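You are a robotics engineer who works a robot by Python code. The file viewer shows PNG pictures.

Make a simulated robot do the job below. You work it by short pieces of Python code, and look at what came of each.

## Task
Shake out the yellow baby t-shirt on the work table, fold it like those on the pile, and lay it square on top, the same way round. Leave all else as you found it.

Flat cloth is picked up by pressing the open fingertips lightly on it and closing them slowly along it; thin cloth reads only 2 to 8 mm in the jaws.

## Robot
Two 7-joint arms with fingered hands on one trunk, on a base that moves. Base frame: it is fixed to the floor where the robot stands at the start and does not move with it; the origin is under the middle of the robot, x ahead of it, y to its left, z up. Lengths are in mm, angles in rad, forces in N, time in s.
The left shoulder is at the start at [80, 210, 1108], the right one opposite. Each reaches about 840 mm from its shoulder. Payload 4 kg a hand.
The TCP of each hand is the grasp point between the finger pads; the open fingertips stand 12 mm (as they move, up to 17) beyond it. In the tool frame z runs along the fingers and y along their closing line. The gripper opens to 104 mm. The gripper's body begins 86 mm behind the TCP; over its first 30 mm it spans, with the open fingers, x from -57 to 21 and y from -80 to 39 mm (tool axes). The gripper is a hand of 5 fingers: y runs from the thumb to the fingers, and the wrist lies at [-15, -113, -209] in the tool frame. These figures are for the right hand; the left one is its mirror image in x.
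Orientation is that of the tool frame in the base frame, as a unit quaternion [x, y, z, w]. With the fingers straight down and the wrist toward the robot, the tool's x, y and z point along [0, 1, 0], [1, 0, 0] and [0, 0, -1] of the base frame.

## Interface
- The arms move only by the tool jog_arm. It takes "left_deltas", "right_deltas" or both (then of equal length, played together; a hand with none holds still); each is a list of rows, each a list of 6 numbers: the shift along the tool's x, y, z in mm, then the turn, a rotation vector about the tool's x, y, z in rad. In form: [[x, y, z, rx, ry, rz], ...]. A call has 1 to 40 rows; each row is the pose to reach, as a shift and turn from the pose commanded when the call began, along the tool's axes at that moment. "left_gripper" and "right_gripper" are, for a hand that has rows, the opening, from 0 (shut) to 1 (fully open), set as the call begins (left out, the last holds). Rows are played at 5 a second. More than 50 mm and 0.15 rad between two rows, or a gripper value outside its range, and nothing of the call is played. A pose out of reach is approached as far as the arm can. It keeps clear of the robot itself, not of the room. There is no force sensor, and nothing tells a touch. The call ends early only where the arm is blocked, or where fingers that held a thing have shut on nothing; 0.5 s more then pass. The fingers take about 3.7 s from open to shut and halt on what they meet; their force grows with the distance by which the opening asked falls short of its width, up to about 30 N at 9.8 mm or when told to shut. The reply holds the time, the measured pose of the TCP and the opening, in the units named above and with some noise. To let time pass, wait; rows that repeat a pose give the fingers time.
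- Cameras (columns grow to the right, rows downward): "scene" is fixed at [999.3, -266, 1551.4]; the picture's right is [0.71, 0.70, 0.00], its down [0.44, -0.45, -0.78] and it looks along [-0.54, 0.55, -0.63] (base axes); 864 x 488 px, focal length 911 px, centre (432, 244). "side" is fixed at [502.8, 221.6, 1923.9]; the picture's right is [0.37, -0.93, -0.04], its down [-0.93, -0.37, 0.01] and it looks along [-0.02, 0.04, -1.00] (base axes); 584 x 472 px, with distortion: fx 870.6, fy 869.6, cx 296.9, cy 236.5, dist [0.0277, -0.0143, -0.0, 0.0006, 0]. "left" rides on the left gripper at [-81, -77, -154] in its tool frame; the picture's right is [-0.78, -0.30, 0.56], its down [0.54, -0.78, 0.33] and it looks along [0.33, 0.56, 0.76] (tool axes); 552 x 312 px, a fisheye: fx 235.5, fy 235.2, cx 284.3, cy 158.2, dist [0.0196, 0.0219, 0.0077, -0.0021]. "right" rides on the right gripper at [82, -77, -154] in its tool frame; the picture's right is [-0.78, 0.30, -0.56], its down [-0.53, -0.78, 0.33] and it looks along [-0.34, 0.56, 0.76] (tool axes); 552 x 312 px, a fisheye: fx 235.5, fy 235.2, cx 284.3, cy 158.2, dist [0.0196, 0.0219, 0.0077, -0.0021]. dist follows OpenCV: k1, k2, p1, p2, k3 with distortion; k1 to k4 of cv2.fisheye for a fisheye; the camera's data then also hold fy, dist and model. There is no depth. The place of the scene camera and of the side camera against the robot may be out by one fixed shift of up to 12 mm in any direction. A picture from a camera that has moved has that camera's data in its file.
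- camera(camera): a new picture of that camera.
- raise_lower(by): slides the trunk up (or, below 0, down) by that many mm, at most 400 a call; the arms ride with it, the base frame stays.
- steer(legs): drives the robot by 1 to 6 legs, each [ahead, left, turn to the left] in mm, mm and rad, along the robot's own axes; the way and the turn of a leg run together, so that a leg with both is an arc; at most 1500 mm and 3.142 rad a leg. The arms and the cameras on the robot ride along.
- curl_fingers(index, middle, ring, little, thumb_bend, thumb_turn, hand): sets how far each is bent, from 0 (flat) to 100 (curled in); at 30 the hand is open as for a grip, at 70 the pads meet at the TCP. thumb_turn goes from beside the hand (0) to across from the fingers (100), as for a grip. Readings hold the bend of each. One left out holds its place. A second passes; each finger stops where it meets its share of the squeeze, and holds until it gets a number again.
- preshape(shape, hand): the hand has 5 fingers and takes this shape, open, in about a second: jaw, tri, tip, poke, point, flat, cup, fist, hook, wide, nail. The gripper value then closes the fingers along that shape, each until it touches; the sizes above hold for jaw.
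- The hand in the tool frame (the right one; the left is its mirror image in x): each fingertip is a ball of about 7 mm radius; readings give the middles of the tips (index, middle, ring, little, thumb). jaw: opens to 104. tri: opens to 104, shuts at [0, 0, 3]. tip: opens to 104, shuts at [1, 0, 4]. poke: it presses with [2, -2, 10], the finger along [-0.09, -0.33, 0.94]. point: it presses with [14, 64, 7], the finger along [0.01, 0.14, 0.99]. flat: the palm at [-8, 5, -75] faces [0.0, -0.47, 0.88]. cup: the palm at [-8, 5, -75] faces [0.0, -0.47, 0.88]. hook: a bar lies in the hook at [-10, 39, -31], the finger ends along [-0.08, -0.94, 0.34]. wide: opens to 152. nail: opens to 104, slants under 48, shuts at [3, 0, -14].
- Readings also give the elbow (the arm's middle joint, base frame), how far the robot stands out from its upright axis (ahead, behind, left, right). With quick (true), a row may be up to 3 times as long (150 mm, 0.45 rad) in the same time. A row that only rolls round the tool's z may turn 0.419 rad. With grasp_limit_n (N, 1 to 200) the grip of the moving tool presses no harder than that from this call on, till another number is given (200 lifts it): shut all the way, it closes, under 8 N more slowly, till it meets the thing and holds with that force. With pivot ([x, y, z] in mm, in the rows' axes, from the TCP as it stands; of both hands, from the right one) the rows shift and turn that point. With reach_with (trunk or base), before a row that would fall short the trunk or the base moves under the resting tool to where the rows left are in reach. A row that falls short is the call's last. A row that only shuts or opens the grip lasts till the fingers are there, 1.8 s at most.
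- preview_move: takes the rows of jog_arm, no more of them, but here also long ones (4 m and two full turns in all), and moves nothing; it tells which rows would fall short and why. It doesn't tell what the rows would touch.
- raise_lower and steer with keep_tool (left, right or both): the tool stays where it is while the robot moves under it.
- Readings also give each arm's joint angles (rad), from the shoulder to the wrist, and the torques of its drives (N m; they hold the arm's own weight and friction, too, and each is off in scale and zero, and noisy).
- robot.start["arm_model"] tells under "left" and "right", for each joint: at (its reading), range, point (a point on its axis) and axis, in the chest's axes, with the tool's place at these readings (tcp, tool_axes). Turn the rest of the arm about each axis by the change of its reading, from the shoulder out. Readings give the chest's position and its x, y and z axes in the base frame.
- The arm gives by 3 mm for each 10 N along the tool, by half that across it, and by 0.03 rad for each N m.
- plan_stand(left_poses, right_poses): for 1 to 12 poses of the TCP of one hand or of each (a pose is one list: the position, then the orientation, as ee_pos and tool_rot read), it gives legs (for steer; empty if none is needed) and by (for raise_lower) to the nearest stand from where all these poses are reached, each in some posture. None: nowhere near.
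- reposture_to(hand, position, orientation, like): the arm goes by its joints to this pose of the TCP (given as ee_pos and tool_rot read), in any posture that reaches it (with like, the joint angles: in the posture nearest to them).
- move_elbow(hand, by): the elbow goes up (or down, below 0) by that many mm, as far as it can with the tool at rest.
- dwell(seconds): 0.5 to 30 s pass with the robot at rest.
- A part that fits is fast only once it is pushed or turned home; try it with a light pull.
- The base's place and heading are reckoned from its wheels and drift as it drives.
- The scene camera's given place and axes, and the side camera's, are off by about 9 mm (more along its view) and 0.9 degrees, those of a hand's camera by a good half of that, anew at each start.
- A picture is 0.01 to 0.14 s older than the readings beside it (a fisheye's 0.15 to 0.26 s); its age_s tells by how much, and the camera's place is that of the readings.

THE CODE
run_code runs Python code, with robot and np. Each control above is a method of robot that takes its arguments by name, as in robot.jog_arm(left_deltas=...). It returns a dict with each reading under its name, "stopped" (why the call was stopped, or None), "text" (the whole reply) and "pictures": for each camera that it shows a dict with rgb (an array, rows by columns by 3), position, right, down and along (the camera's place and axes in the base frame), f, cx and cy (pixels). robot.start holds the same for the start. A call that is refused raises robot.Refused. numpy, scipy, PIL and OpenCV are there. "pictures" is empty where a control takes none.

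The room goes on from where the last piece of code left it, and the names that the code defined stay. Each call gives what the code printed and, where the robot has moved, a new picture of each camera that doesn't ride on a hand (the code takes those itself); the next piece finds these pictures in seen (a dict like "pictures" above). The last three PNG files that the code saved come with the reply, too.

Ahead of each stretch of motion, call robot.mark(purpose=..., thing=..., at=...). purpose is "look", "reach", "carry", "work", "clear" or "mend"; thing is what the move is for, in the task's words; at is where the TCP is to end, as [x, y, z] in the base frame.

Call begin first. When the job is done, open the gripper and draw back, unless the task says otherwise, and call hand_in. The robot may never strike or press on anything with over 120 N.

Request:
begin()

```text
The code runs in /workdir/runs/start0.
clock: 0.0
left_ee_pos: [372.1, 473.7, 945.9]
left_tool_rot: [0.707, 0.707, -0.001, 0.001]
left_finger_gap: 103.7
left_shape: jaw
left_bend: [30.0, 30.0, 30.0, 30.0, 30.0, 97.0]
left_fingertips: [[-6.9, 58.0, 3.6], [10.5, 59.0, 4.2], [28.8, 60.1, 0.3], [43.6, 57.1, -18.6], [0.5, -59.1, 2.8]]
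left_joint angles: [1.593, 0.99, -0.766, 1.84, 1.157, -1.751, -0.18]
left_joint torques: [0.05, 15.96, 3.01, 1.05, 0.07, 0.9, 0.03]
left_elbow: [61.0, 452.0, 931.0]
right_ee_pos: [420.3, 81.2, 948.9]
right_tool_rot: [0.707, 0.707, -0.001, -0.001]
right_finger_gap: 103.7
right_shape: jaw
right_bend: [30.0, 30.0, 30.0, 30.0, 30.0, 97.0]
right_fingertips: [[6.3, 58.1, 3.2], [-11.2, 59.3, 3.2], [-28.2, 59.1, 0.1], [-43.4, 57.0, -19.4], [0.1, -59.2, 1.8]]
right_joint angles: [-1.449, 1.038, 0.77, 1.731, -1.094, -1.696, 0.14]
right_joint torques: [-0.48, 15.08, -4.35, 1.17, -0.2, 0.96, 0.06]
right_elbow: [97.0, 41.0, 943.0]
trunk travel left (down, up): [-483.0, 357.0]
robot x, y, heading: [1.6, 4.0, -0.001]
stands out: [500.0, 270.0, 540.0, 290.0]
chest position: [1.7, 2.3, 1108.2]
chest axes: [[1.0, 0.0, -0.0015], [0.0, 1.0, -0.0021], [0.0015, 0.0021, 1.0]]
at 0 s; pictures: scene, side
```

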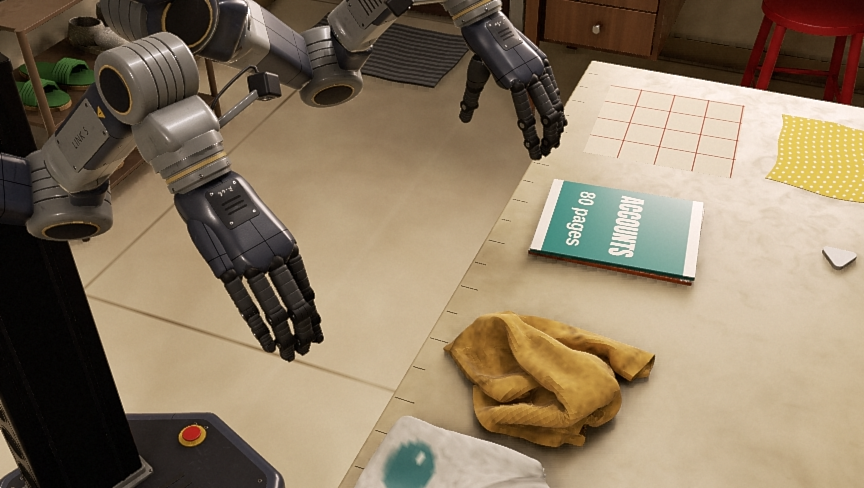

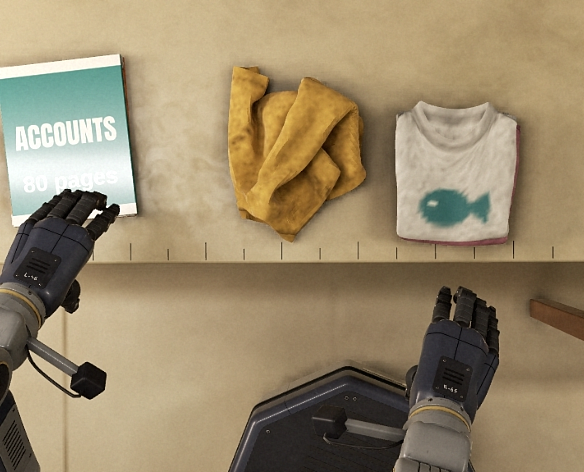

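```python
import numpy as np, cv2, json
from PIL import Image
print(robot.start.keys())
for k,v in robot.start['pictures'].items():
    print(k,{a:(b if a!='rgb' else b.shape) for a,b in v.items()})
print(robot.start['arm_model'])
P={}
for c in ['scene','side','left','right']:
    r=robot.camera(camera=c)
    P[c]=r['pictures'][c]
    print(c,{a:(b if a!='rgb' else b.shape) for a,b in P[c].items()})
def save(p,name,s=2,crop=None):
    im=p['rgb'] if isinstance(p,dict) else p
    if crop: im=im[crop[1]:crop[3],crop[0]:crop[2]]
    Image.fromarray(cv2.resize(np.ascontiguousarray(im),None,fx=s,fy=s,interpolation=cv2.INTER_CUBIC)).save(name)
save(P['left'],'l.png');save(P['right'],'r.png');save(P['side'],'s.png',3,(190,30,560,290))
```

```text
dict_keys(['stopped', 'text', 'clock', 'left_ee_pos', 'left_tool_rot', 'left_finger_gap', 'left_shape', 'left_bend', 'left_fingertips', 'left_joint angles', 'left_joint torques', 'left_elbow', 'right_ee_pos', 'right_tool_rot', 'right_finger_gap', 'right_shape', 'right_bend', 'right_fingertips', 'right_joint angles', 'right_joint torques', 'right_elbow', 'trunk travel left (down, up)', 'robot x, y, heading', 'stands out', 'chest position', 'chest axes', 'pictures', 'arm_model'])
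scene {'position': array([ 999.3, -266. , 1551.4]), 'right': array([0.7126, 0.7016, 0.    ]), 'down': array([ 0.4425, -0.4494, -0.776 ]), 'along': array([-0.5445,  0.553 , -0.6307]), 'f': 910.6, 'cx': 432.0, 'cy': 244.0, 'age_s': 0.052, 'rgb': (488, 864, 3)}
right {'position': array([ 342.6,  162.6, 1103.6]), 'right': array([ 0.2956, -0.7765,  0.5565]), 'down': array([-0.7783, -0.5334, -0.331 ]), 'along': array([ 0.5539, -0.3353, -0.762 ]), 'f': 235.5, 'cx': 284.3, 'cy': 158.2, 'fy': 235.2, 'dist': array([ 0.0196,  0.0219,  0.0077, -0.0021]), 'model': 'fisheye', 'age_s': 0.238, 'rgb': (312, 552, 3)}
left {'position': array([ 294.5,  392.7, 1100.3]), 'right': array([-0.2973, -0.776 , -0.5562]), 'down': array([-0.7765,  0.5355, -0.3321]), 'along': array([ 0.5556,  0.3332, -0.7618]), 'f': 235.5, 'cx': 284.3, 'cy': 158.2, 'fy': 235.2, 'dist': array([ 0.0196,  0.0219,  0.0077, -0.0021]), 'model': 'fisheye', 'age_s': 0.232, 'rgb': (312, 552, 3)}
side {'position': array([ 502.8,  221.6, 1923.9]), 'right': array([ 0.3675, -0.9291, -0.0414]), 'down': array([-0.9298, -0.3681,  0.0073]), 'along': array([-0.022 ,  0.0358, -0.9991]), 'f': 870.6, 'cx': 296.9, 'cy': 236.5, 'fy': 869.6, 'dist': array([ 0.0277, -0.0143, -0.    ,  0.0006,  0.    ]), 'model': 'radial', 'age_s': 0.05, 'rgb': (472, 584, 3)}
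{'left': {'at': [1.59296, 0.98908, -0.76672, 1.83958, 1.15785, -1.75022, -0.17925], 'range': [[-1.8675, 1.8675], [-1.15192, 2.16421], [-2.56563, 2.56563], [0.03491, 2.56563], [-2.86234, 2.86234], [-2.00713, 2.00713], [-3.00197, 3.00197]], 'point': [[78.2, 207.5, 70.7], [78.3, 207.7, 0.7], [76.7, 283.0, -48.6], [59.3, 450.4, -175.7], [119.8, 448.7, -98.5], [255.2, 484.0, 49.9], [297.5, 484.2, -5.9]], 'axis': [[-0.0015, -0.0021, 1.0], [0.9998, 0.0222, 0.0015], [0.0178, -0.8365, 0.5477], [0.7294, -0.3638, -0.5793], [-0.664, -0.173, -0.7274], [0.142, -0.9843, 0.1044], [-0.6039, -0.0026, 0.7971]], 'slides': [False, False, False, False, False, False, False], 'tcp': [369.3, 469.7, -159.1], 'tool_axes': [[0.0, 1.0, 0.0033], [1.0, 0.0, 0.0026], [0.0026, 0.0033, -1.0]]}, 'right': {'at': [-1.44775, 1.03777, 0.77004, 1.73137, -1.09345, -1.69646, 0.13928], 'range': [[-1.8675, 1.8675], [-1.15192, 2.16421], [-2.56563, 2.56563], [0.03491, 2.56563], [-2.86234, 2.86234], [-2.00713, 2.00713], [-3.00197, 3.00197]], 'point': [[78.2, -212.5, 69.8], [78.3, -212.3, -0.2], [87.9, -135.3, -45.8], [95.6, 38.9, -164.5], [159.1, 34.1, -89.9], [303.6, 61.6, 51.4], [345.8, 61.8, -4.4]], 'axis': [[0.0015, 0.0021, -1.0], [0.9924, -0.1227, 0.0012], [0.1065, 0.8559, -0.5061], [0.6699, -0.4379, -0.5996], [0.7083, 0.1348, 0.6929], [0.11, -0.9907, 0.0802], [0.603, 0.0024, -0.7977]], 'slides': [False, False, False, False, False, False, False], 'tcp': [417.4, 77.2, -157.6], 'tool_axes': [[0.0007, 1.0, 0.0035], [1.0, -0.0007, 0.0015], [0.0015, 0.0035, -1.0]]}}
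scene {'position': array([ 999.3, -266. , 1551.4]), 'right': array([0.7126, 0.7016, 0.    ]), 'down': array([ 0.4425, -0.4494, -0.776 ]), 'along': array([-0.5445,  0.553 , -0.6307]), 'f': 910.6, 'cx': 432.0, 'cy': 244.0, 'age_s': 0.052, 'rgb': (488, 864, 3)}
side {'position': array([ 502.8,  221.6, 1923.9]), 'right': array([ 0.3675, -0.9291, -0.0414]), 'down': array([-0.9298, -0.3681,  0.0073]), 'along': array([-0.022 ,  0.0358, -0.9991]), 'f': 870.6, 'cx': 296.9, 'cy': 236.5, 'fy': 869.6, 'dist': array([ 0.0277, -0.0143, -0.    ,  0.0006,  0.    ]), 'model': 'radial', 'age_s': 0.05, 'rgb': (472, 584, 3)}
left {'position': array([ 294.5,  392.7, 1100.3]), 'right': array([-0.2973, -0.776 , -0.5562]), 'down': array([-0.7765,  0.5355, -0.3321]), 'along': array([ 0.5556,  0.3332, -0.7618]), 'f': 235.5, 'cx': 284.3, 'cy': 158.2, 'fy': 235.2, 'dist': array([ 0.0196,  0.0219,  0.0077, -0.0021]), 'model': 'fisheye', 'age_s': 0.232, 'rgb': (312, 552, 3)}
right {'position': array([ 342.6,  162.6, 1103.6]), 'right': array([ 0.2956, -0.7765,  0.5565]), 'down': array([-0.7783, -0.5334, -0.331 ]), 'along': array([ 0.5539, -0.3353, -0.762 ]), 'f': 235.5, 'cx': 284.3, 'cy': 158.2, 'fy': 235.2, 'dist': array([ 0.0196,  0.0219,  0.0077, -0.0021]), 'model': 'fisheye', 'age_s': 0.238, 'rgb': (312, 552, 3)}
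at 0 s; pictures: l.png, r.png, s.png
```

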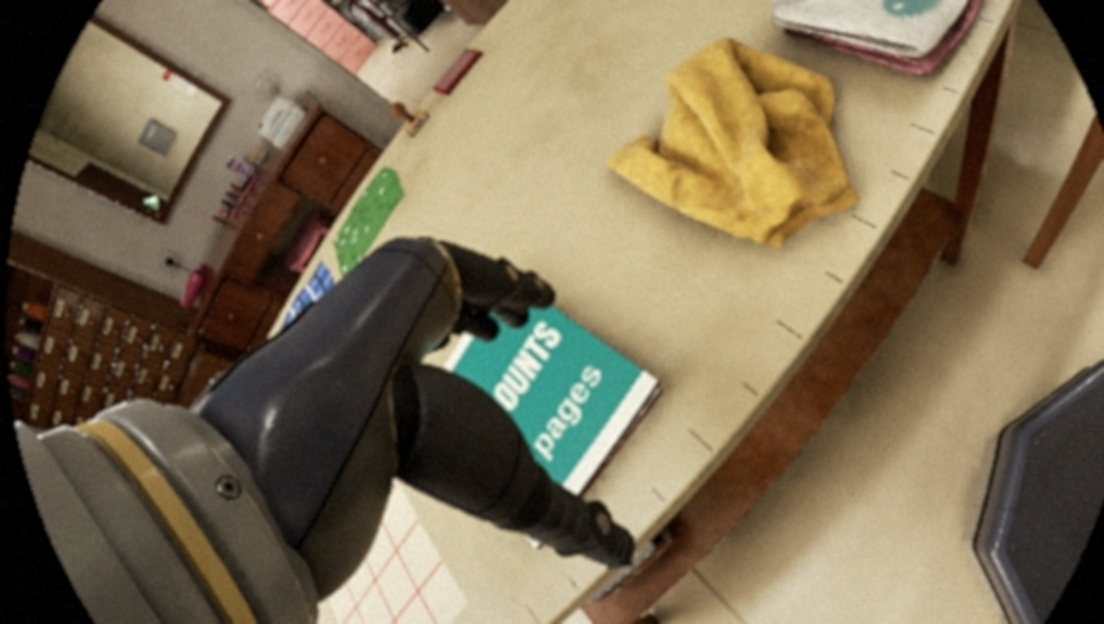

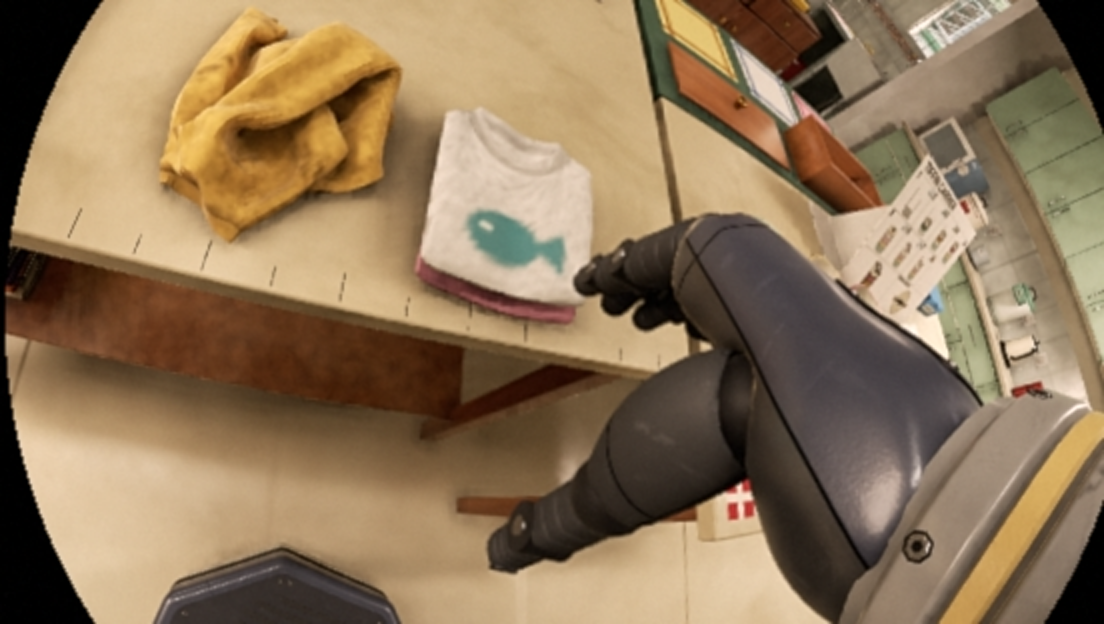

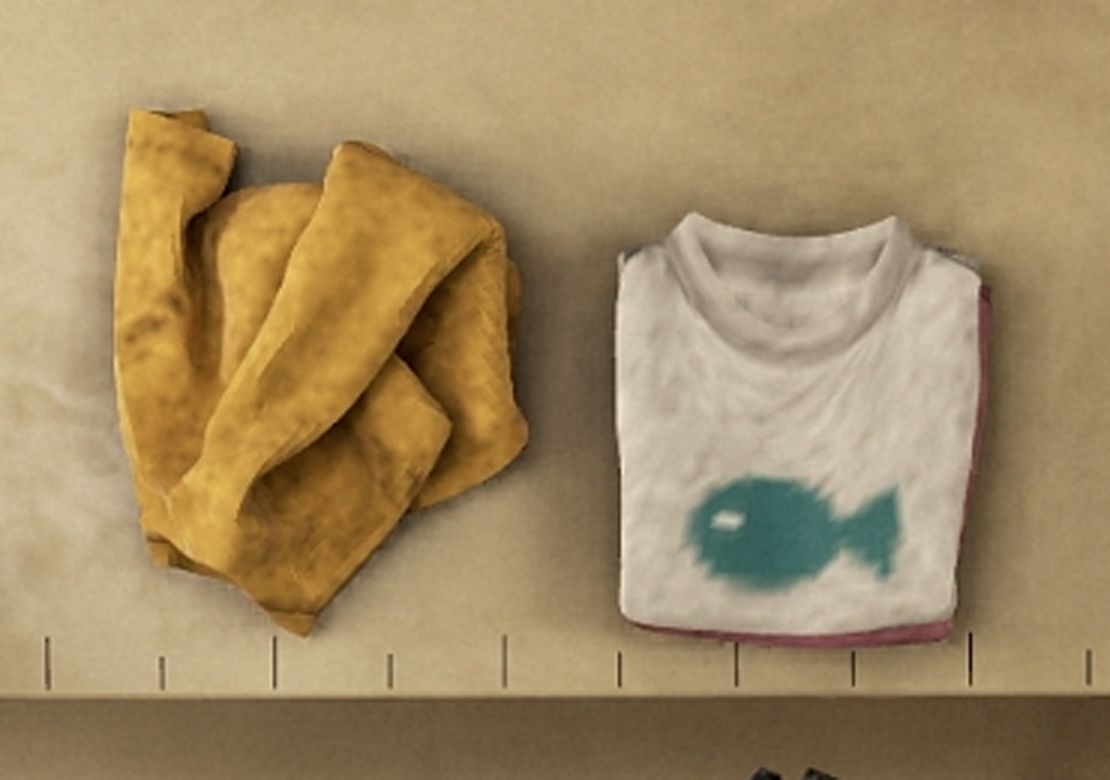

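```python
from scipy.spatial.transform import Rotation as R
from scipy.optimize import least_squares
def Kof(p): return np.array([[p['f'],0,p['cx']],[0,p.get('fy',p['f']),p['cy']],[0,0,1.]])
def Rof(p): return np.array([p['right'],p['down'],p['along']])
def ray(p,uv):
    uv=np.array(uv,float).reshape(-1,1,2)
    m=p.get('model')
    if m=='fisheye': n=cv2.fisheye.undistortPoints(uv,Kof(p),np.array(p['dist'],float)).reshape(-1,2)
    elif m: n=cv2.undistortPoints(uv,Kof(p),np.array(p['dist'],float)).reshape(-1,2)
    else: n=cv2.undistortPoints(uv,Kof(p),None).reshape(-1,2)
    d=np.c_[n,np.ones(len(n))]@Rof(p)
    return d/np.linalg.norm(d,axis=1,keepdims=True)
def proj(p,X):
    X=np.array(X,float).reshape(-1,3)
    c=(X-p['position'])@Rof(p).T
    m=p.get('model')
    if m=='fisheye':
        r=np.hypot(c[:,0],c[:,1])+1e-9; th=np.arctan2(r,c[:,2]); k=p['dist']
        td=th*(1+k[0]*th**2+k[1]*th**4+k[2]*th**6+k[3]*th**8)
        return np.c_[p['f']*td*c[:,0]/r+p['cx'],p['fy']*td*c[:,1]/r+p['cy']]
    u,_=cv2.projectPoints(c.reshape(-1,1,3),np.zeros(3),np.zeros(3),Kof(p),np.array(p['dist'],float) if m else None)
    return u.reshape(-1,2)
def onz(p,uv,z):
    d=ray(p,uv); t=(z-p['position'][2])/d[:,2]
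    return p['position']+d*t[:,None]
def tri(obs):
    A=np.zeros((3,3));b=np.zeros(3)
    for p,uv in obs:
        d=ray(p,uv)[0];M=np.eye(3)-np.outer(d,d);A+=M;b+=M@p['position']
    X=np.linalg.solve(A,b)
    return X.round(1),[round(float(np.linalg.norm(np.cross(ray(p,uv)[0],X-p['position']))),1) for p,uv in obs]
np.set_printoptions(suppress=True,precision=1,linewidth=160)
S,C,L,Rr=P['side'],P['scene'],P['left'],P['right']
print('yellow tip',tri([(S,(292,241.5)),(L,(428.5,101.5)),(Rr,(114.5,120))]))
print('yellow sleeve',tri([(S,(233.5,66.5)),(L,(305,80)),(Rr,(125,4)),(C,(655,354))]))
print('book corner',tri([(S,(136,215)),(L,(330,190)),(C,(529,252))]))
print('fish eye',tri([(S,(432.5,203.5)),(Rr,(242.5,113))]))
print('collar l',tri([(S,(421,100.5)),(Rr,(240,54))]))
save(C,'c.png',3,(330,270,720,488));save(Rr,'r.png',4,(60,0,330,190));save(L,'l.png',4,(280,0,520,200))
```

```text
yellow tip (array([467.2, 277.2, 776.8]), [11.0, 4.4, 7.4])
yellow sleeve (array([657.9, 431.4, 787.5]), [10.6, 5.6, 7.4, 11.6])
book corner (array([431.5, 479.7, 780.8]), [10.3, 1.8, 10.0])
fish eye (array([580.7, 123.4, 813.1]), [6.5, 6.5])
collar l (array([695.5, 186.2, 812.8]), [7.7, 7.7])
at 0 s; pictures: c.png, r.png, l.png
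```

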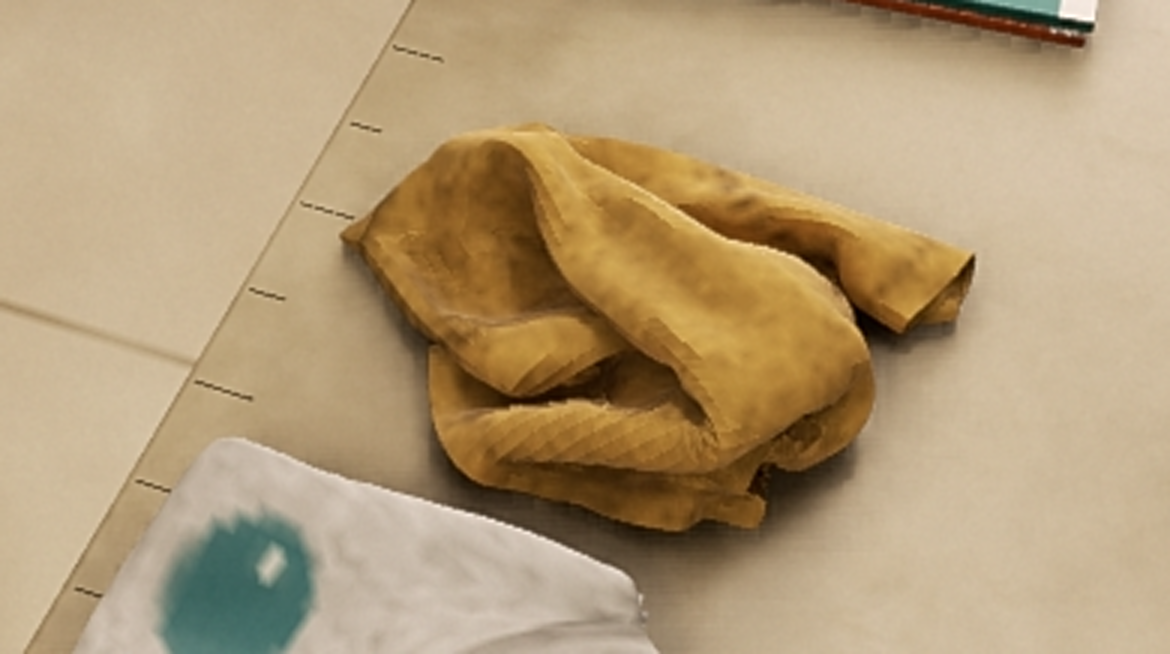

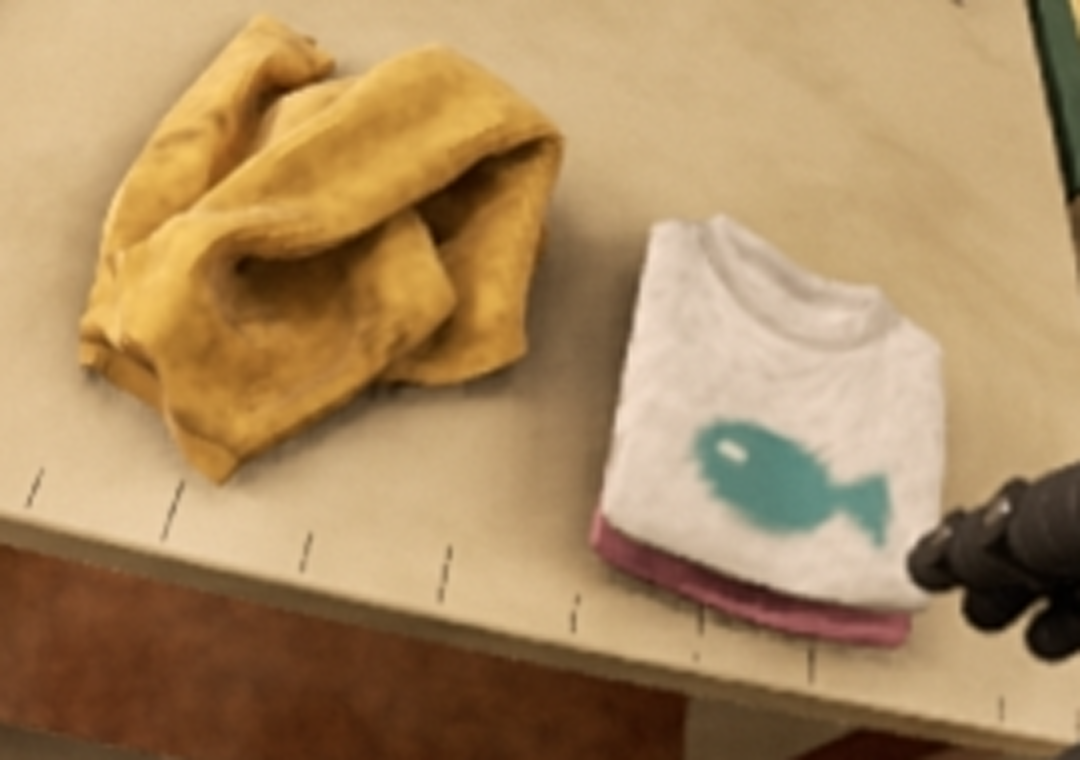

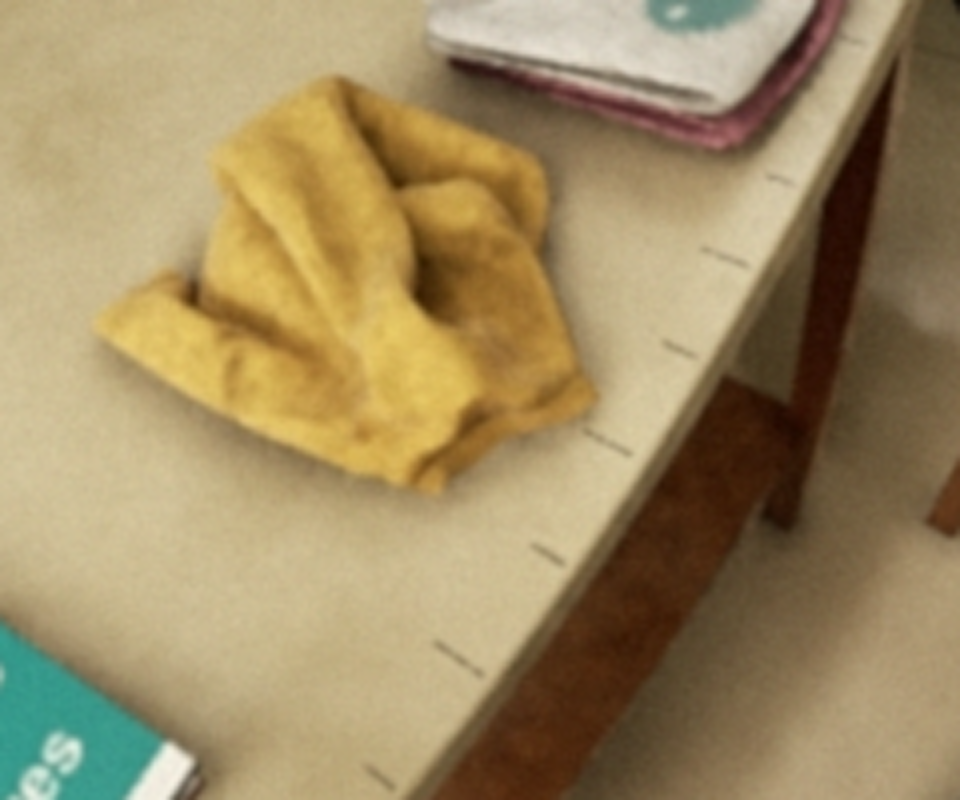

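```python
st=robot.start
def tips(r,h):
    return np.array(r[h+'_ee_pos'])+R.from_quat(r[h+'_tool_rot']).apply(np.array(r[h+'_fingertips']))
def overlay(p,X,s,crop=None,col=(255,0,0),rad=3,gain=1.0):
    im=p['rgb']
    if gain!=1: im=(255*(im/255.)**(1/gain)).astype(np.uint8)
    if crop is None: crop=(0,0,im.shape[1],im.shape[0])
    im=cv2.resize(np.ascontiguousarray(im[crop[1]:crop[3],crop[0]:crop[2]]),None,fx=s,fy=s,interpolation=cv2.INTER_CUBIC)
    if X is not None and len(X):
        for u in proj(p,X):
            q=((u-np.array(crop[:2])+.5)*s-.5)
            if np.all(np.abs(q)<1e4): cv2.circle(im,(int(q[0]),int(q[1])),rad,col,-1)
    return im
T=np.r_[tips(st,'left'),tips(st,'right')]
print(T)
a=overlay(S,T,5,(0,170,140,330),gain=1.8);b=overlay(S,T,5,(400,260,540,420),gain=1.8)
Image.fromarray(np.hstack([a,b])).save('a.png')
a=overlay(C,T,5,(210,240,350,380),gain=1.8);b=overlay(C,T,5,(440,40,580,180),gain=1.8)
Image.fromarray(np.hstack([a,b])).save('b.png')
a=overlay(L,T,4,(190,100,350,300),gain=1.8);b=overlay(Rr,T,4,(220,100,380,300),gain=1.8)
Image.fromarray(np.hstack([a,b])).save('c.png')
```

```text
[[430.1 466.8 942.3]
 [431.1 484.2 941.7]
 [432.2 502.5 945.5]
 [429.2 517.4 964.4]
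 [313.  474.2 943.1]
 [478.4  87.5 945.5]
 [479.6  70.  945.5]
 [479.4  53.  948.6]
 [477.4  37.8 968.1]
 [361.1  81.3 947.3]]
at 0 s; pictures: a.png, b.png, c.png
```

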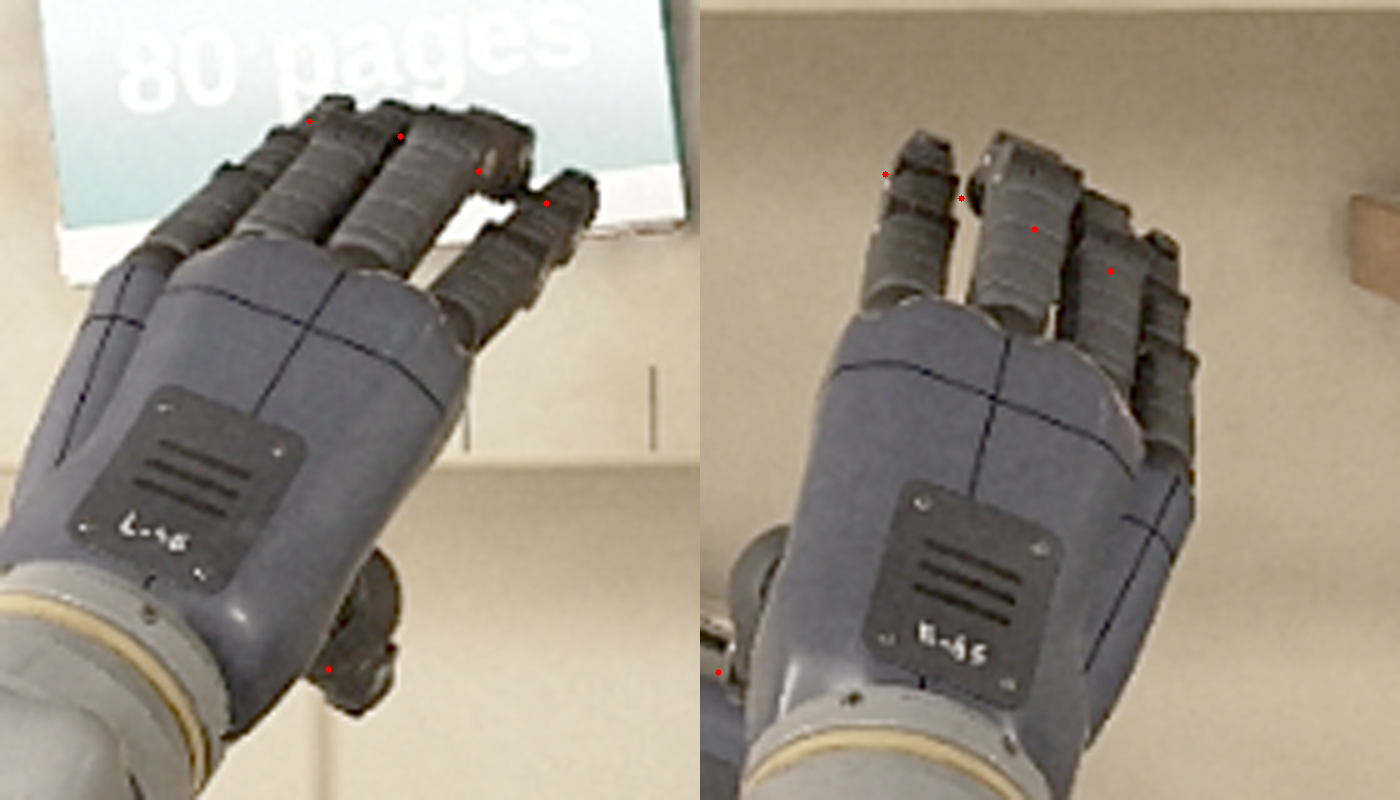

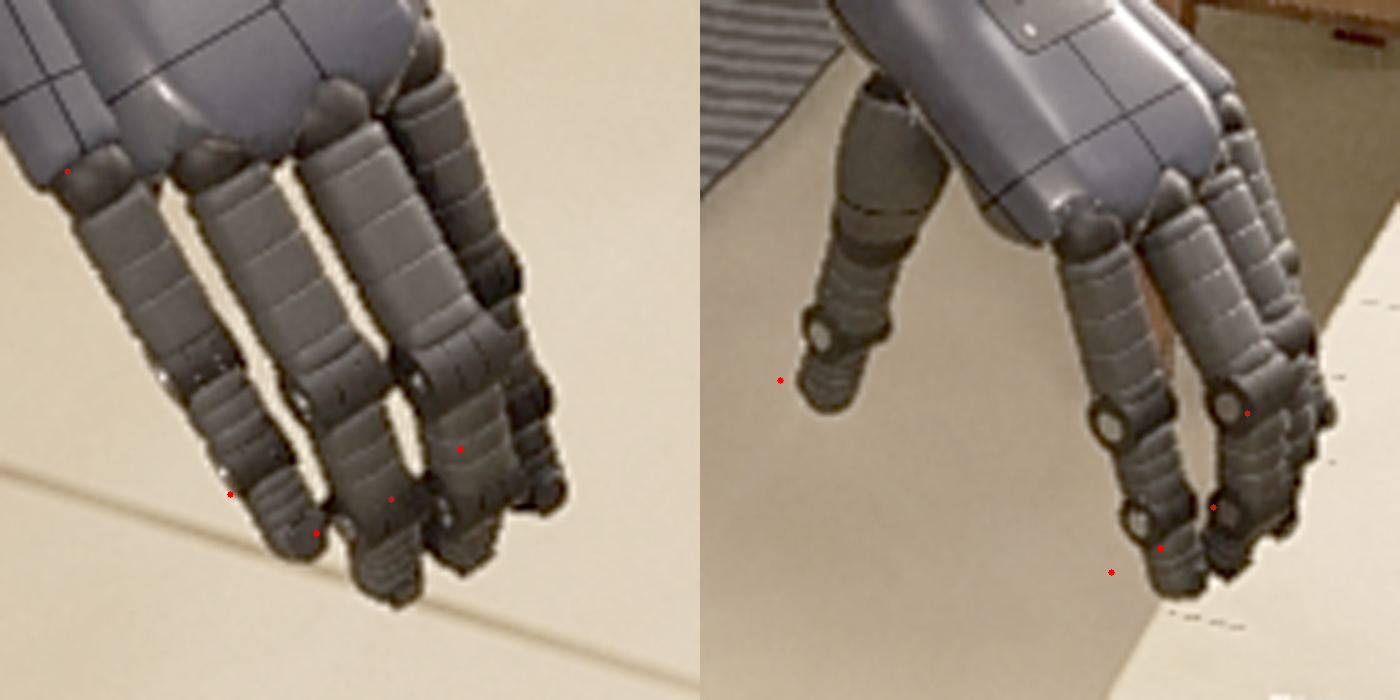

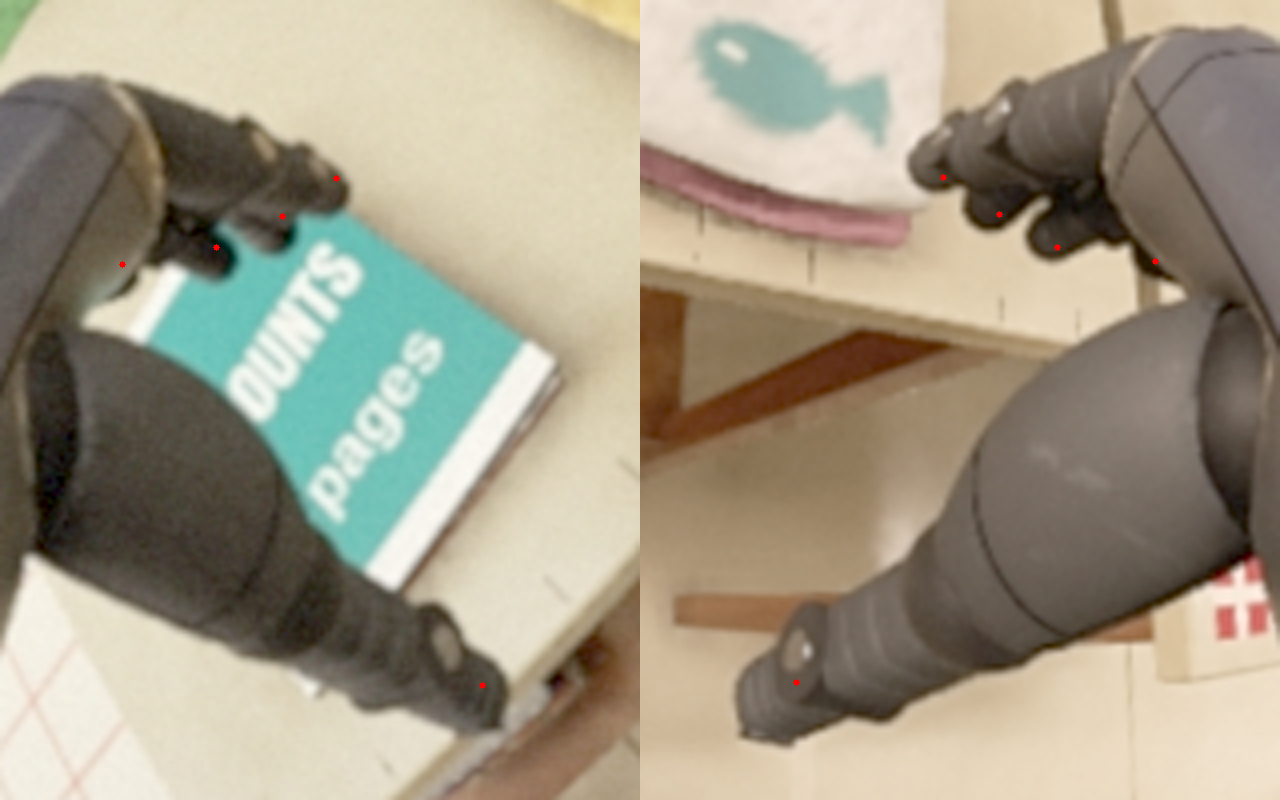

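```python
def un(uv,crop,s,off=0): return np.array([(uv[0]-off+.5)/s-.5+crop[0],(uv[1]+.5)/s-.5+crop[1]])
obs=[]  # cam, name, uv, sigma
sd={'0':((47,637),(48,688)),'1':((162,657),(163,688)),'2':((274,636),(275,688)),'3':((390,654),(391,688)),'4':((504,635),(505,687)),'5':((619,652),(620,686)),'6':(None,(737,686)),'7':((853,652),(853,685))}
sc={'0':((443,59),(394,47)),'1':((381,130),(351,124)),'2':((353,217),(301,203)),'3':((285,298),(250,290)),'4':((253,398),(195,382)),'5':(None,(136,481)),'6':(None,(76,590))}
rr={'1':((42,468),(28,507)),'2':((183,481),(164,540)),'3':((310,533),(302,572)),'4':((450,545),(441,602)),'5':((577,594),(573,633)),'6':(None,(696,660)),'7':((812,648),(812,682))}
ll={'2':((584,431),(632,454)),'3':((664,343),(696,355)),'4':((702,250),(749,264)),'5':((767,177),(793,182)),'1':((532,544),(565,563)),'0':((435,644),(483,674))}
for cam,d,crop,s in [('side',sd,(190,30),3),('scene',sc,(330,270),3),('right',rr,(60,0),4),('left',ll,(280,0),4)]:
    for k,(a,b) in d.items():
        if a: obs.append((cam,k+'i',un(a,crop,s),.6))
        if b: obs.append((cam,k+'o',un(b,crop,s),.6))
# free points
obs+=[('side','ytip',un((306,636),(190,30),3),1),('scene','ytip',un((340,237),(330,270),3),1),('right','ytip',un((220,484),(60,0),4),1),('left','ytip',un((598,402),(280,0),4),1),
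('side','ysl',un((130,110),(190,30),3),1),('scene','ysl',un((975,254),(330,270),3),1),('left','ysl',un((95,323),(280,0),4),1.5),('right','ysl',un((256,14),(60,0),4),1.5),
('side','eye',un((728,521),(190,30),3),.7),('scene','eye',un((271,566),(330,270),3),.7),('right','eye',un((732,450),(60,0),4),.7),('left','eye',un((679,12),(280,0),4),.7)]
fix=[('scene',8,un((297,532),(210,240),5)),('scene',7,un((387,575),(210,240),5)),('scene',6,un((464,545),(210,240),5)),('scene',5,un((540,487),(210,240),5)),
('scene',4,un((828,385),(440,40),5,700)),('scene',0,un((1177,570),(440,40),5,700)),
('side',4,un((360,688),(0,170),5)),('side',0,un((575,202),(0,170),5)),('side',5,un((922,165),(400,260),5,700)),
('left',0,un((325,190),(190,100),4)),('left',1,un((272,230),(190,100),4)),('left',2,un((212,257),(190,100),4)),('left',4,un((472,698),(190,100),4)),
('right',5,un((932,168),(220,100),4,640)),('right',6,un((988,205),(220,100),4,640)),('right',7,un((1050,237),(220,100),4,640)),('right',9,un((772,710),(220,100),4,640))]
cams=['side','scene','left','right']
def corr(p,d):
    q=dict(p);M=Rof(p)
    q['position']=p['position']+d[:3]@M
    M2=R.from_rotvec(d[3:]).as_matrix()@M
    q['right'],q['down'],q['along']=M2
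    return q
def model(x):
    x0,y0,z0,th,pitch,li,si=x[24:31]
    u=np.array([np.cos(th),np.sin(th),0]);v=np.array([np.sin(th),-np.cos(th),0])
    pts={}
    for k in range(8):
        o=np.array([x0,y0,z0])+v*pitch*k
        pts[f'{k}o']=o;pts[f'{k}i']=o+u*(li if k%2==0 else si)
    for i,n in enumerate(['ytip','ysl','eye']): pts[n]=x[31+3*i:34+3*i]
    return {c:corr(P[c],x[6*i:6*i+6]) for i,c in enumerate(cams)},pts
def res(x,ps=0.05):
    cs,pts=model(x);r=[]
    for c,n,uv,s in obs: r+=list((proj(cs[c],pts[n])[0]-uv)/s)
    for c,i,uv in fix: r+=list((proj(cs[c],T[i])[0]-uv)/1.8)
    for i in range(4):
        r+=list(x[6*i:6*i+3]/(8 if i<2 else 3.5));r+=list(x[6*i+3:6*i+6]/(0.01 if i<2 else 0.006))
    r.append((x[28]-50)/ps)
    return np.array(r)
x=np.r_[np.zeros(24),400,380,775,0.38,50,22,15,467,277,777,658,431,787,580,123,813]
for ps in (5,0.05):
    s=least_squares(res,x,args=(ps,),x_scale='jac')
    print(s.cost*2,len(s.fun));print(np.round(s.x[24:],3).tolist())
    print(np.sqrt(np.diag(np.linalg.inv(s.jac.T@s.jac)))[24:29])
    for i,c in enumerate(cams): print(c,s.x[6*i:6*i+3],np.degrees(s.x[6*i+3:6*i+6]))
CORR={c:s.x[6*i:6*i+6] for i,c in enumerate(cams)}
xs=s.x
```

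```text
67.96642873259272 187
[403.06, 370.63, 780.084, 0.378, 50.109, 22.215, 14.201, 465.986, 273.364, 782.304, 651.896, 426.575, 792.058, 576.607, 124.194, 818.065]
[0.8 0.8 1.3 0.  0.1]
side [-3.8 -0.1  2.1] [ 0.   0.2 -0.3]
scene [-11.2  -7.1  12.1] [ 0.2  0.2 -0.5]
left [ 0.9 -2.  -3. ] [-0.3 -0.3  0.1]
right [2.9 0.1 8.5] [ 0.4 -0.1 -0. ]
68.48798384167397 187
[403.042, 370.375, 780.601, 0.378, 50.012, 22.177, 14.175, 465.843, 273.303, 782.804, 651.417, 426.208, 792.57, 576.285, 124.339, 818.492]
[0.8 0.7 1.  0.  0. ]
side [-3.8 -0.3  3.5] [ 0.   0.2 -0.3]
scene [-11.7  -6.4  13.9] [ 0.1  0.1 -0.5]
left [ 1.  -2.2 -3.1] [-0.3 -0.3  0.1]
right [2.9 0.2 8.5] [ 0.4 -0.1 -0. ]
at 0 s; pictures: none, as the robot has not moved
```

```python
TH=0.378;ZT=780.5
U=np.array([np.cos(TH),np.sin(TH),0]);V=np.array([-np.sin(TH),np.cos(TH),0]);Z=np.array([0,0,1.])
O=np.array([403.0,370.4,0])-3*U-100*V; O[2]=ZT   # at the long mark under the yellow tip
def W(a,b,h=0): return O+a*U+b*V+h*Z
def Tb(X):
    X=np.array(X,float)-O; return np.stack([X@U,X@V,X@Z],-1)
def cam(c): return corr(robot.camera(camera=c)['pictures'][c],CORR[c])
def ortho(p,a0,a1,b0,b1,s=1.5,h=0,grid=50,gain=1):
    bs=np.arange(b1,b0,-1/s);as_=np.arange(a1,a0,-1/s)
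    B,A=np.meshgrid(bs,as_)
    X=O+A.reshape(-1,1)*U+B.reshape(-1,1)*V+h*Z
    uv=proj(p,X).astype(np.float32).reshape(A.shape+(2,))
    im=cv2.remap(p['rgb'],uv[...,0],uv[...,1],cv2.INTER_CUBIC)
    if gain!=1: im=(255*(im/255.)**(1/gain)).astype(np.uint8)
    if grid:
        for a in range(int(np.ceil(a0/grid))*grid,int(a1),grid):
            y=int((a1-a)*s);cv2.putText(im,str(a),(2,y+4),0,.45,(0,0,255),1)
            for b in range(int(np.ceil(b0/grid))*grid,int(b1),grid):
                xx=int((b1-b)*s);cv2.drawMarker(im,(xx,y),(0,0,255),cv2.MARKER_CROSS,5,1)
        for b in range(int(np.ceil(b0/grid))*grid,int(b1),grid):
            cv2.putText(im,str(b),(int((b1-b)*s)-14,12),0,.45,(0,0,255),1)
    return im
Pc={c:corr(P[c],CORR[c]) for c in cams}
Image.fromarray(ortho(Pc['side'],-250,380,-420,420,1.5)).save('a.png')
Image.fromarray(np.hstack([ortho(Pc[c],-100,900,-600,800,.6,grid=100) for c in ['left','right']])).save('b.png')
Image.fromarray(ortho(Pc['scene'],-100,700,-400,800,1,grid=100)).save('c.png')
print(Tb([0,0,0]),Tb([80,210,1108]),Tb([80,-210,1108]))
print(Tb(onz(Pc['side'],[un(q,(190,30),3) for q in [(619,255),(980,270),(954,615),(622,615),(693,213),(893,215)]],815)))
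```

```text
[-508.3  -95.5 -780.5] [-356.4   70.1  327.5] [-511.4 -320.2  327.5]
[[ 185.6 -148.2   34.5]
 [ 177.2 -298.1   34.5]
 [  33.1 -286.8   34.5]
 [  34.  -148.6   34.5]
 [ 202.8 -179.2   34.5]
 [ 200.7 -262.3   34.5]]
at 0 s; pictures: a.png, b.png, c.png
```

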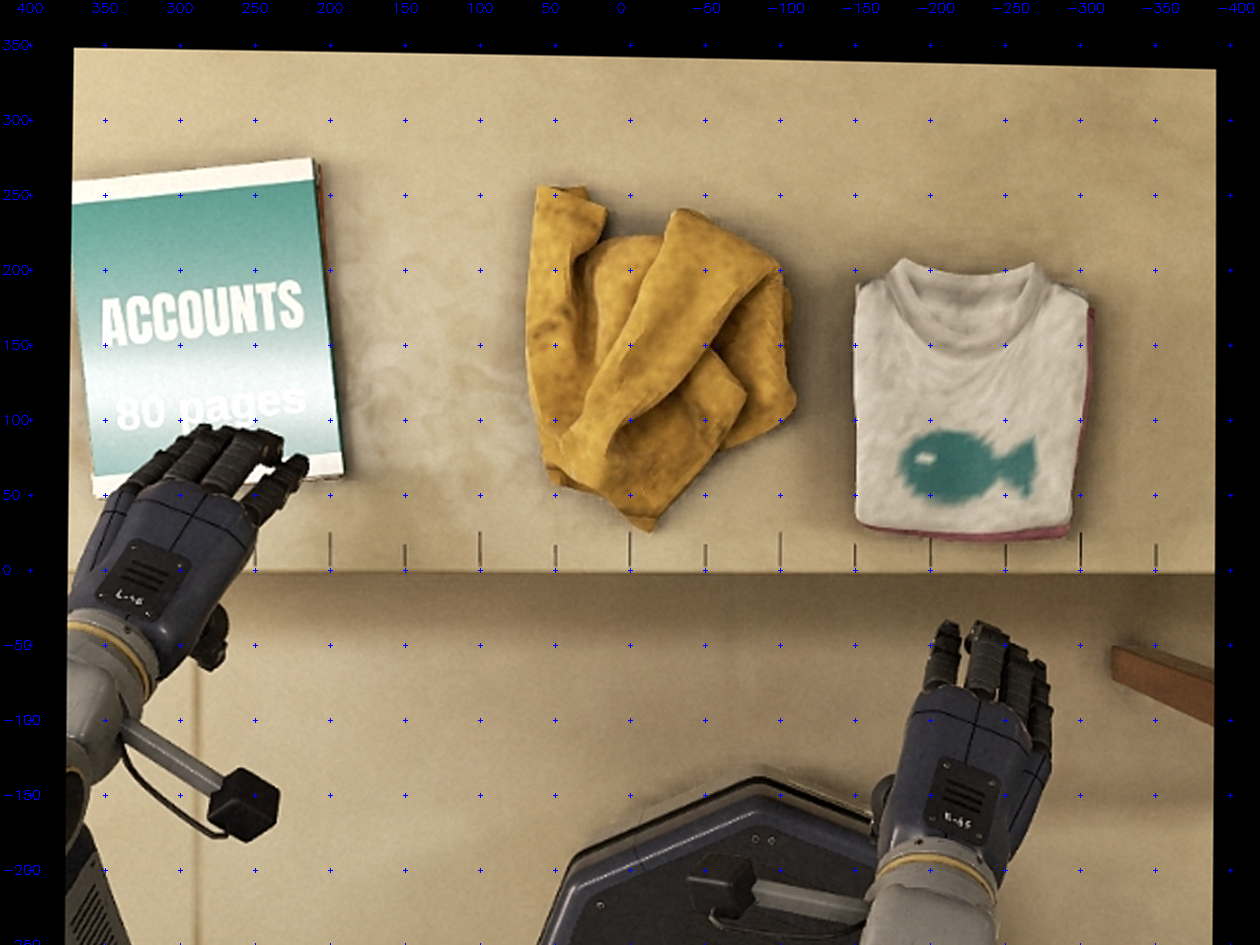

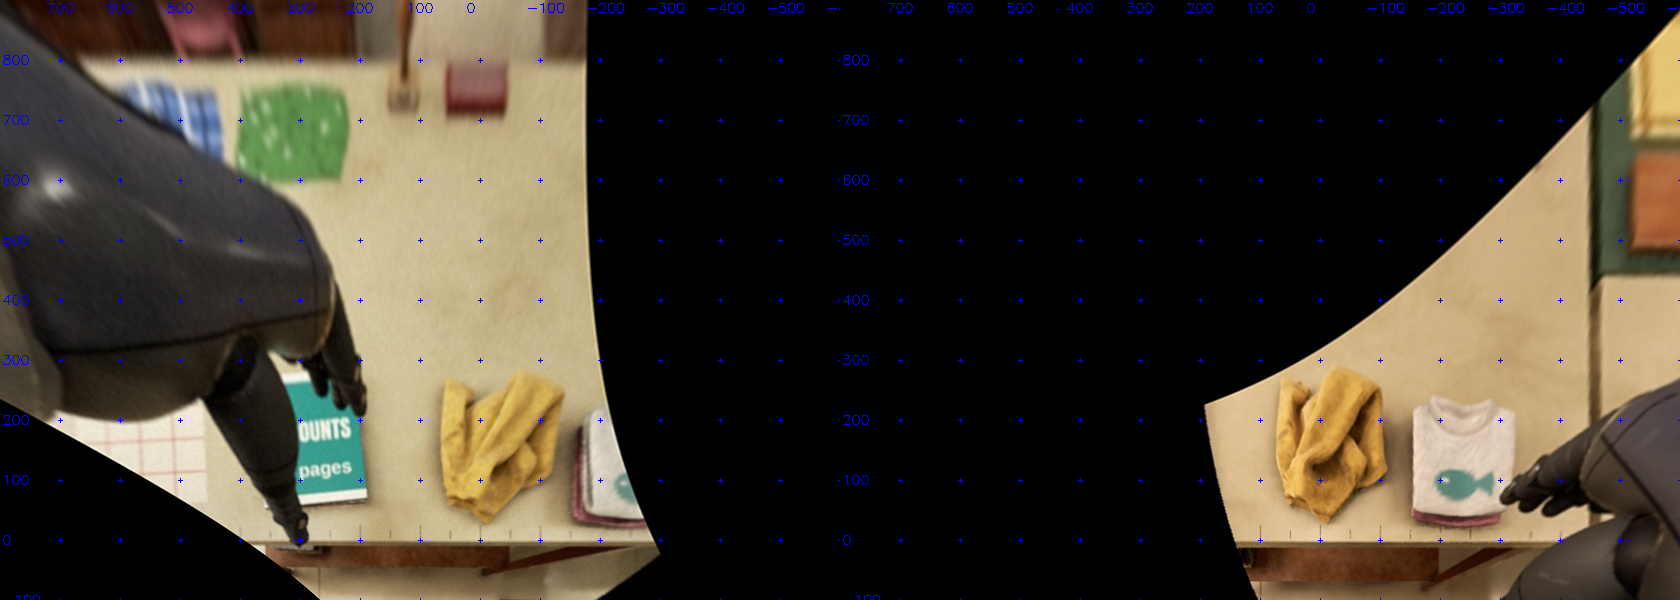

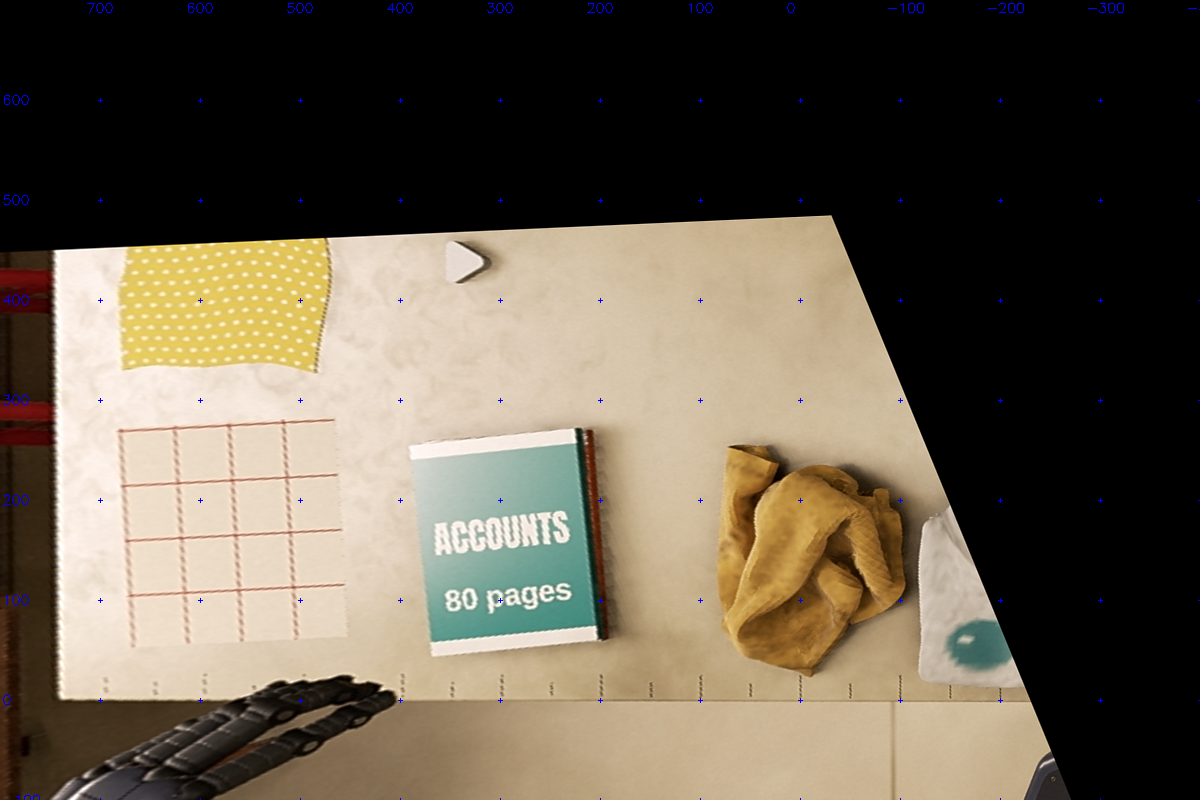

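```python
def camavg(c,n=5):
    ps=[cam(c) for _ in range(n)]
    p=dict(ps[-1]);p['rgb']=np.mean([q['rgb'] for q in ps],0).round().astype(np.uint8);return p
def sharp(im,s,crop,amt=1.0,sig=1.0,gain=1.0):
    im=im['rgb'] if isinstance(im,dict) else im
    im=im[crop[1]:crop[3],crop[0]:crop[2]].astype(np.float32)
    im=im+amt*(im-cv2.GaussianBlur(im,(0,0),sig))
    im=cv2.resize(im,None,fx=s,fy=s,interpolation=cv2.INTER_LANCZOS4)
    return (255*(np.clip(im,0,255)/255)**(1/gain)).astype(np.uint8)
A={c:camavg(c,6) for c in cams}
Image.fromarray(sharp(A['side'],6,(215,55,385,250),.7,1,1.2)).save('a.png')
Image.fromarray(sharp(A['scene'],6,(435,300,665,455),.3,1,1.3)).save('b.png')
Image.fromarray(np.hstack([sharp(A['left'],5,(295,0,500,135),1.2,1.2,1.2),sharp(A['right'],5,(70,0,210,135),1,1,1.2)])).save('c.png')
```

```text
at 0 s; pictures: a.png, b.png, c.png
```

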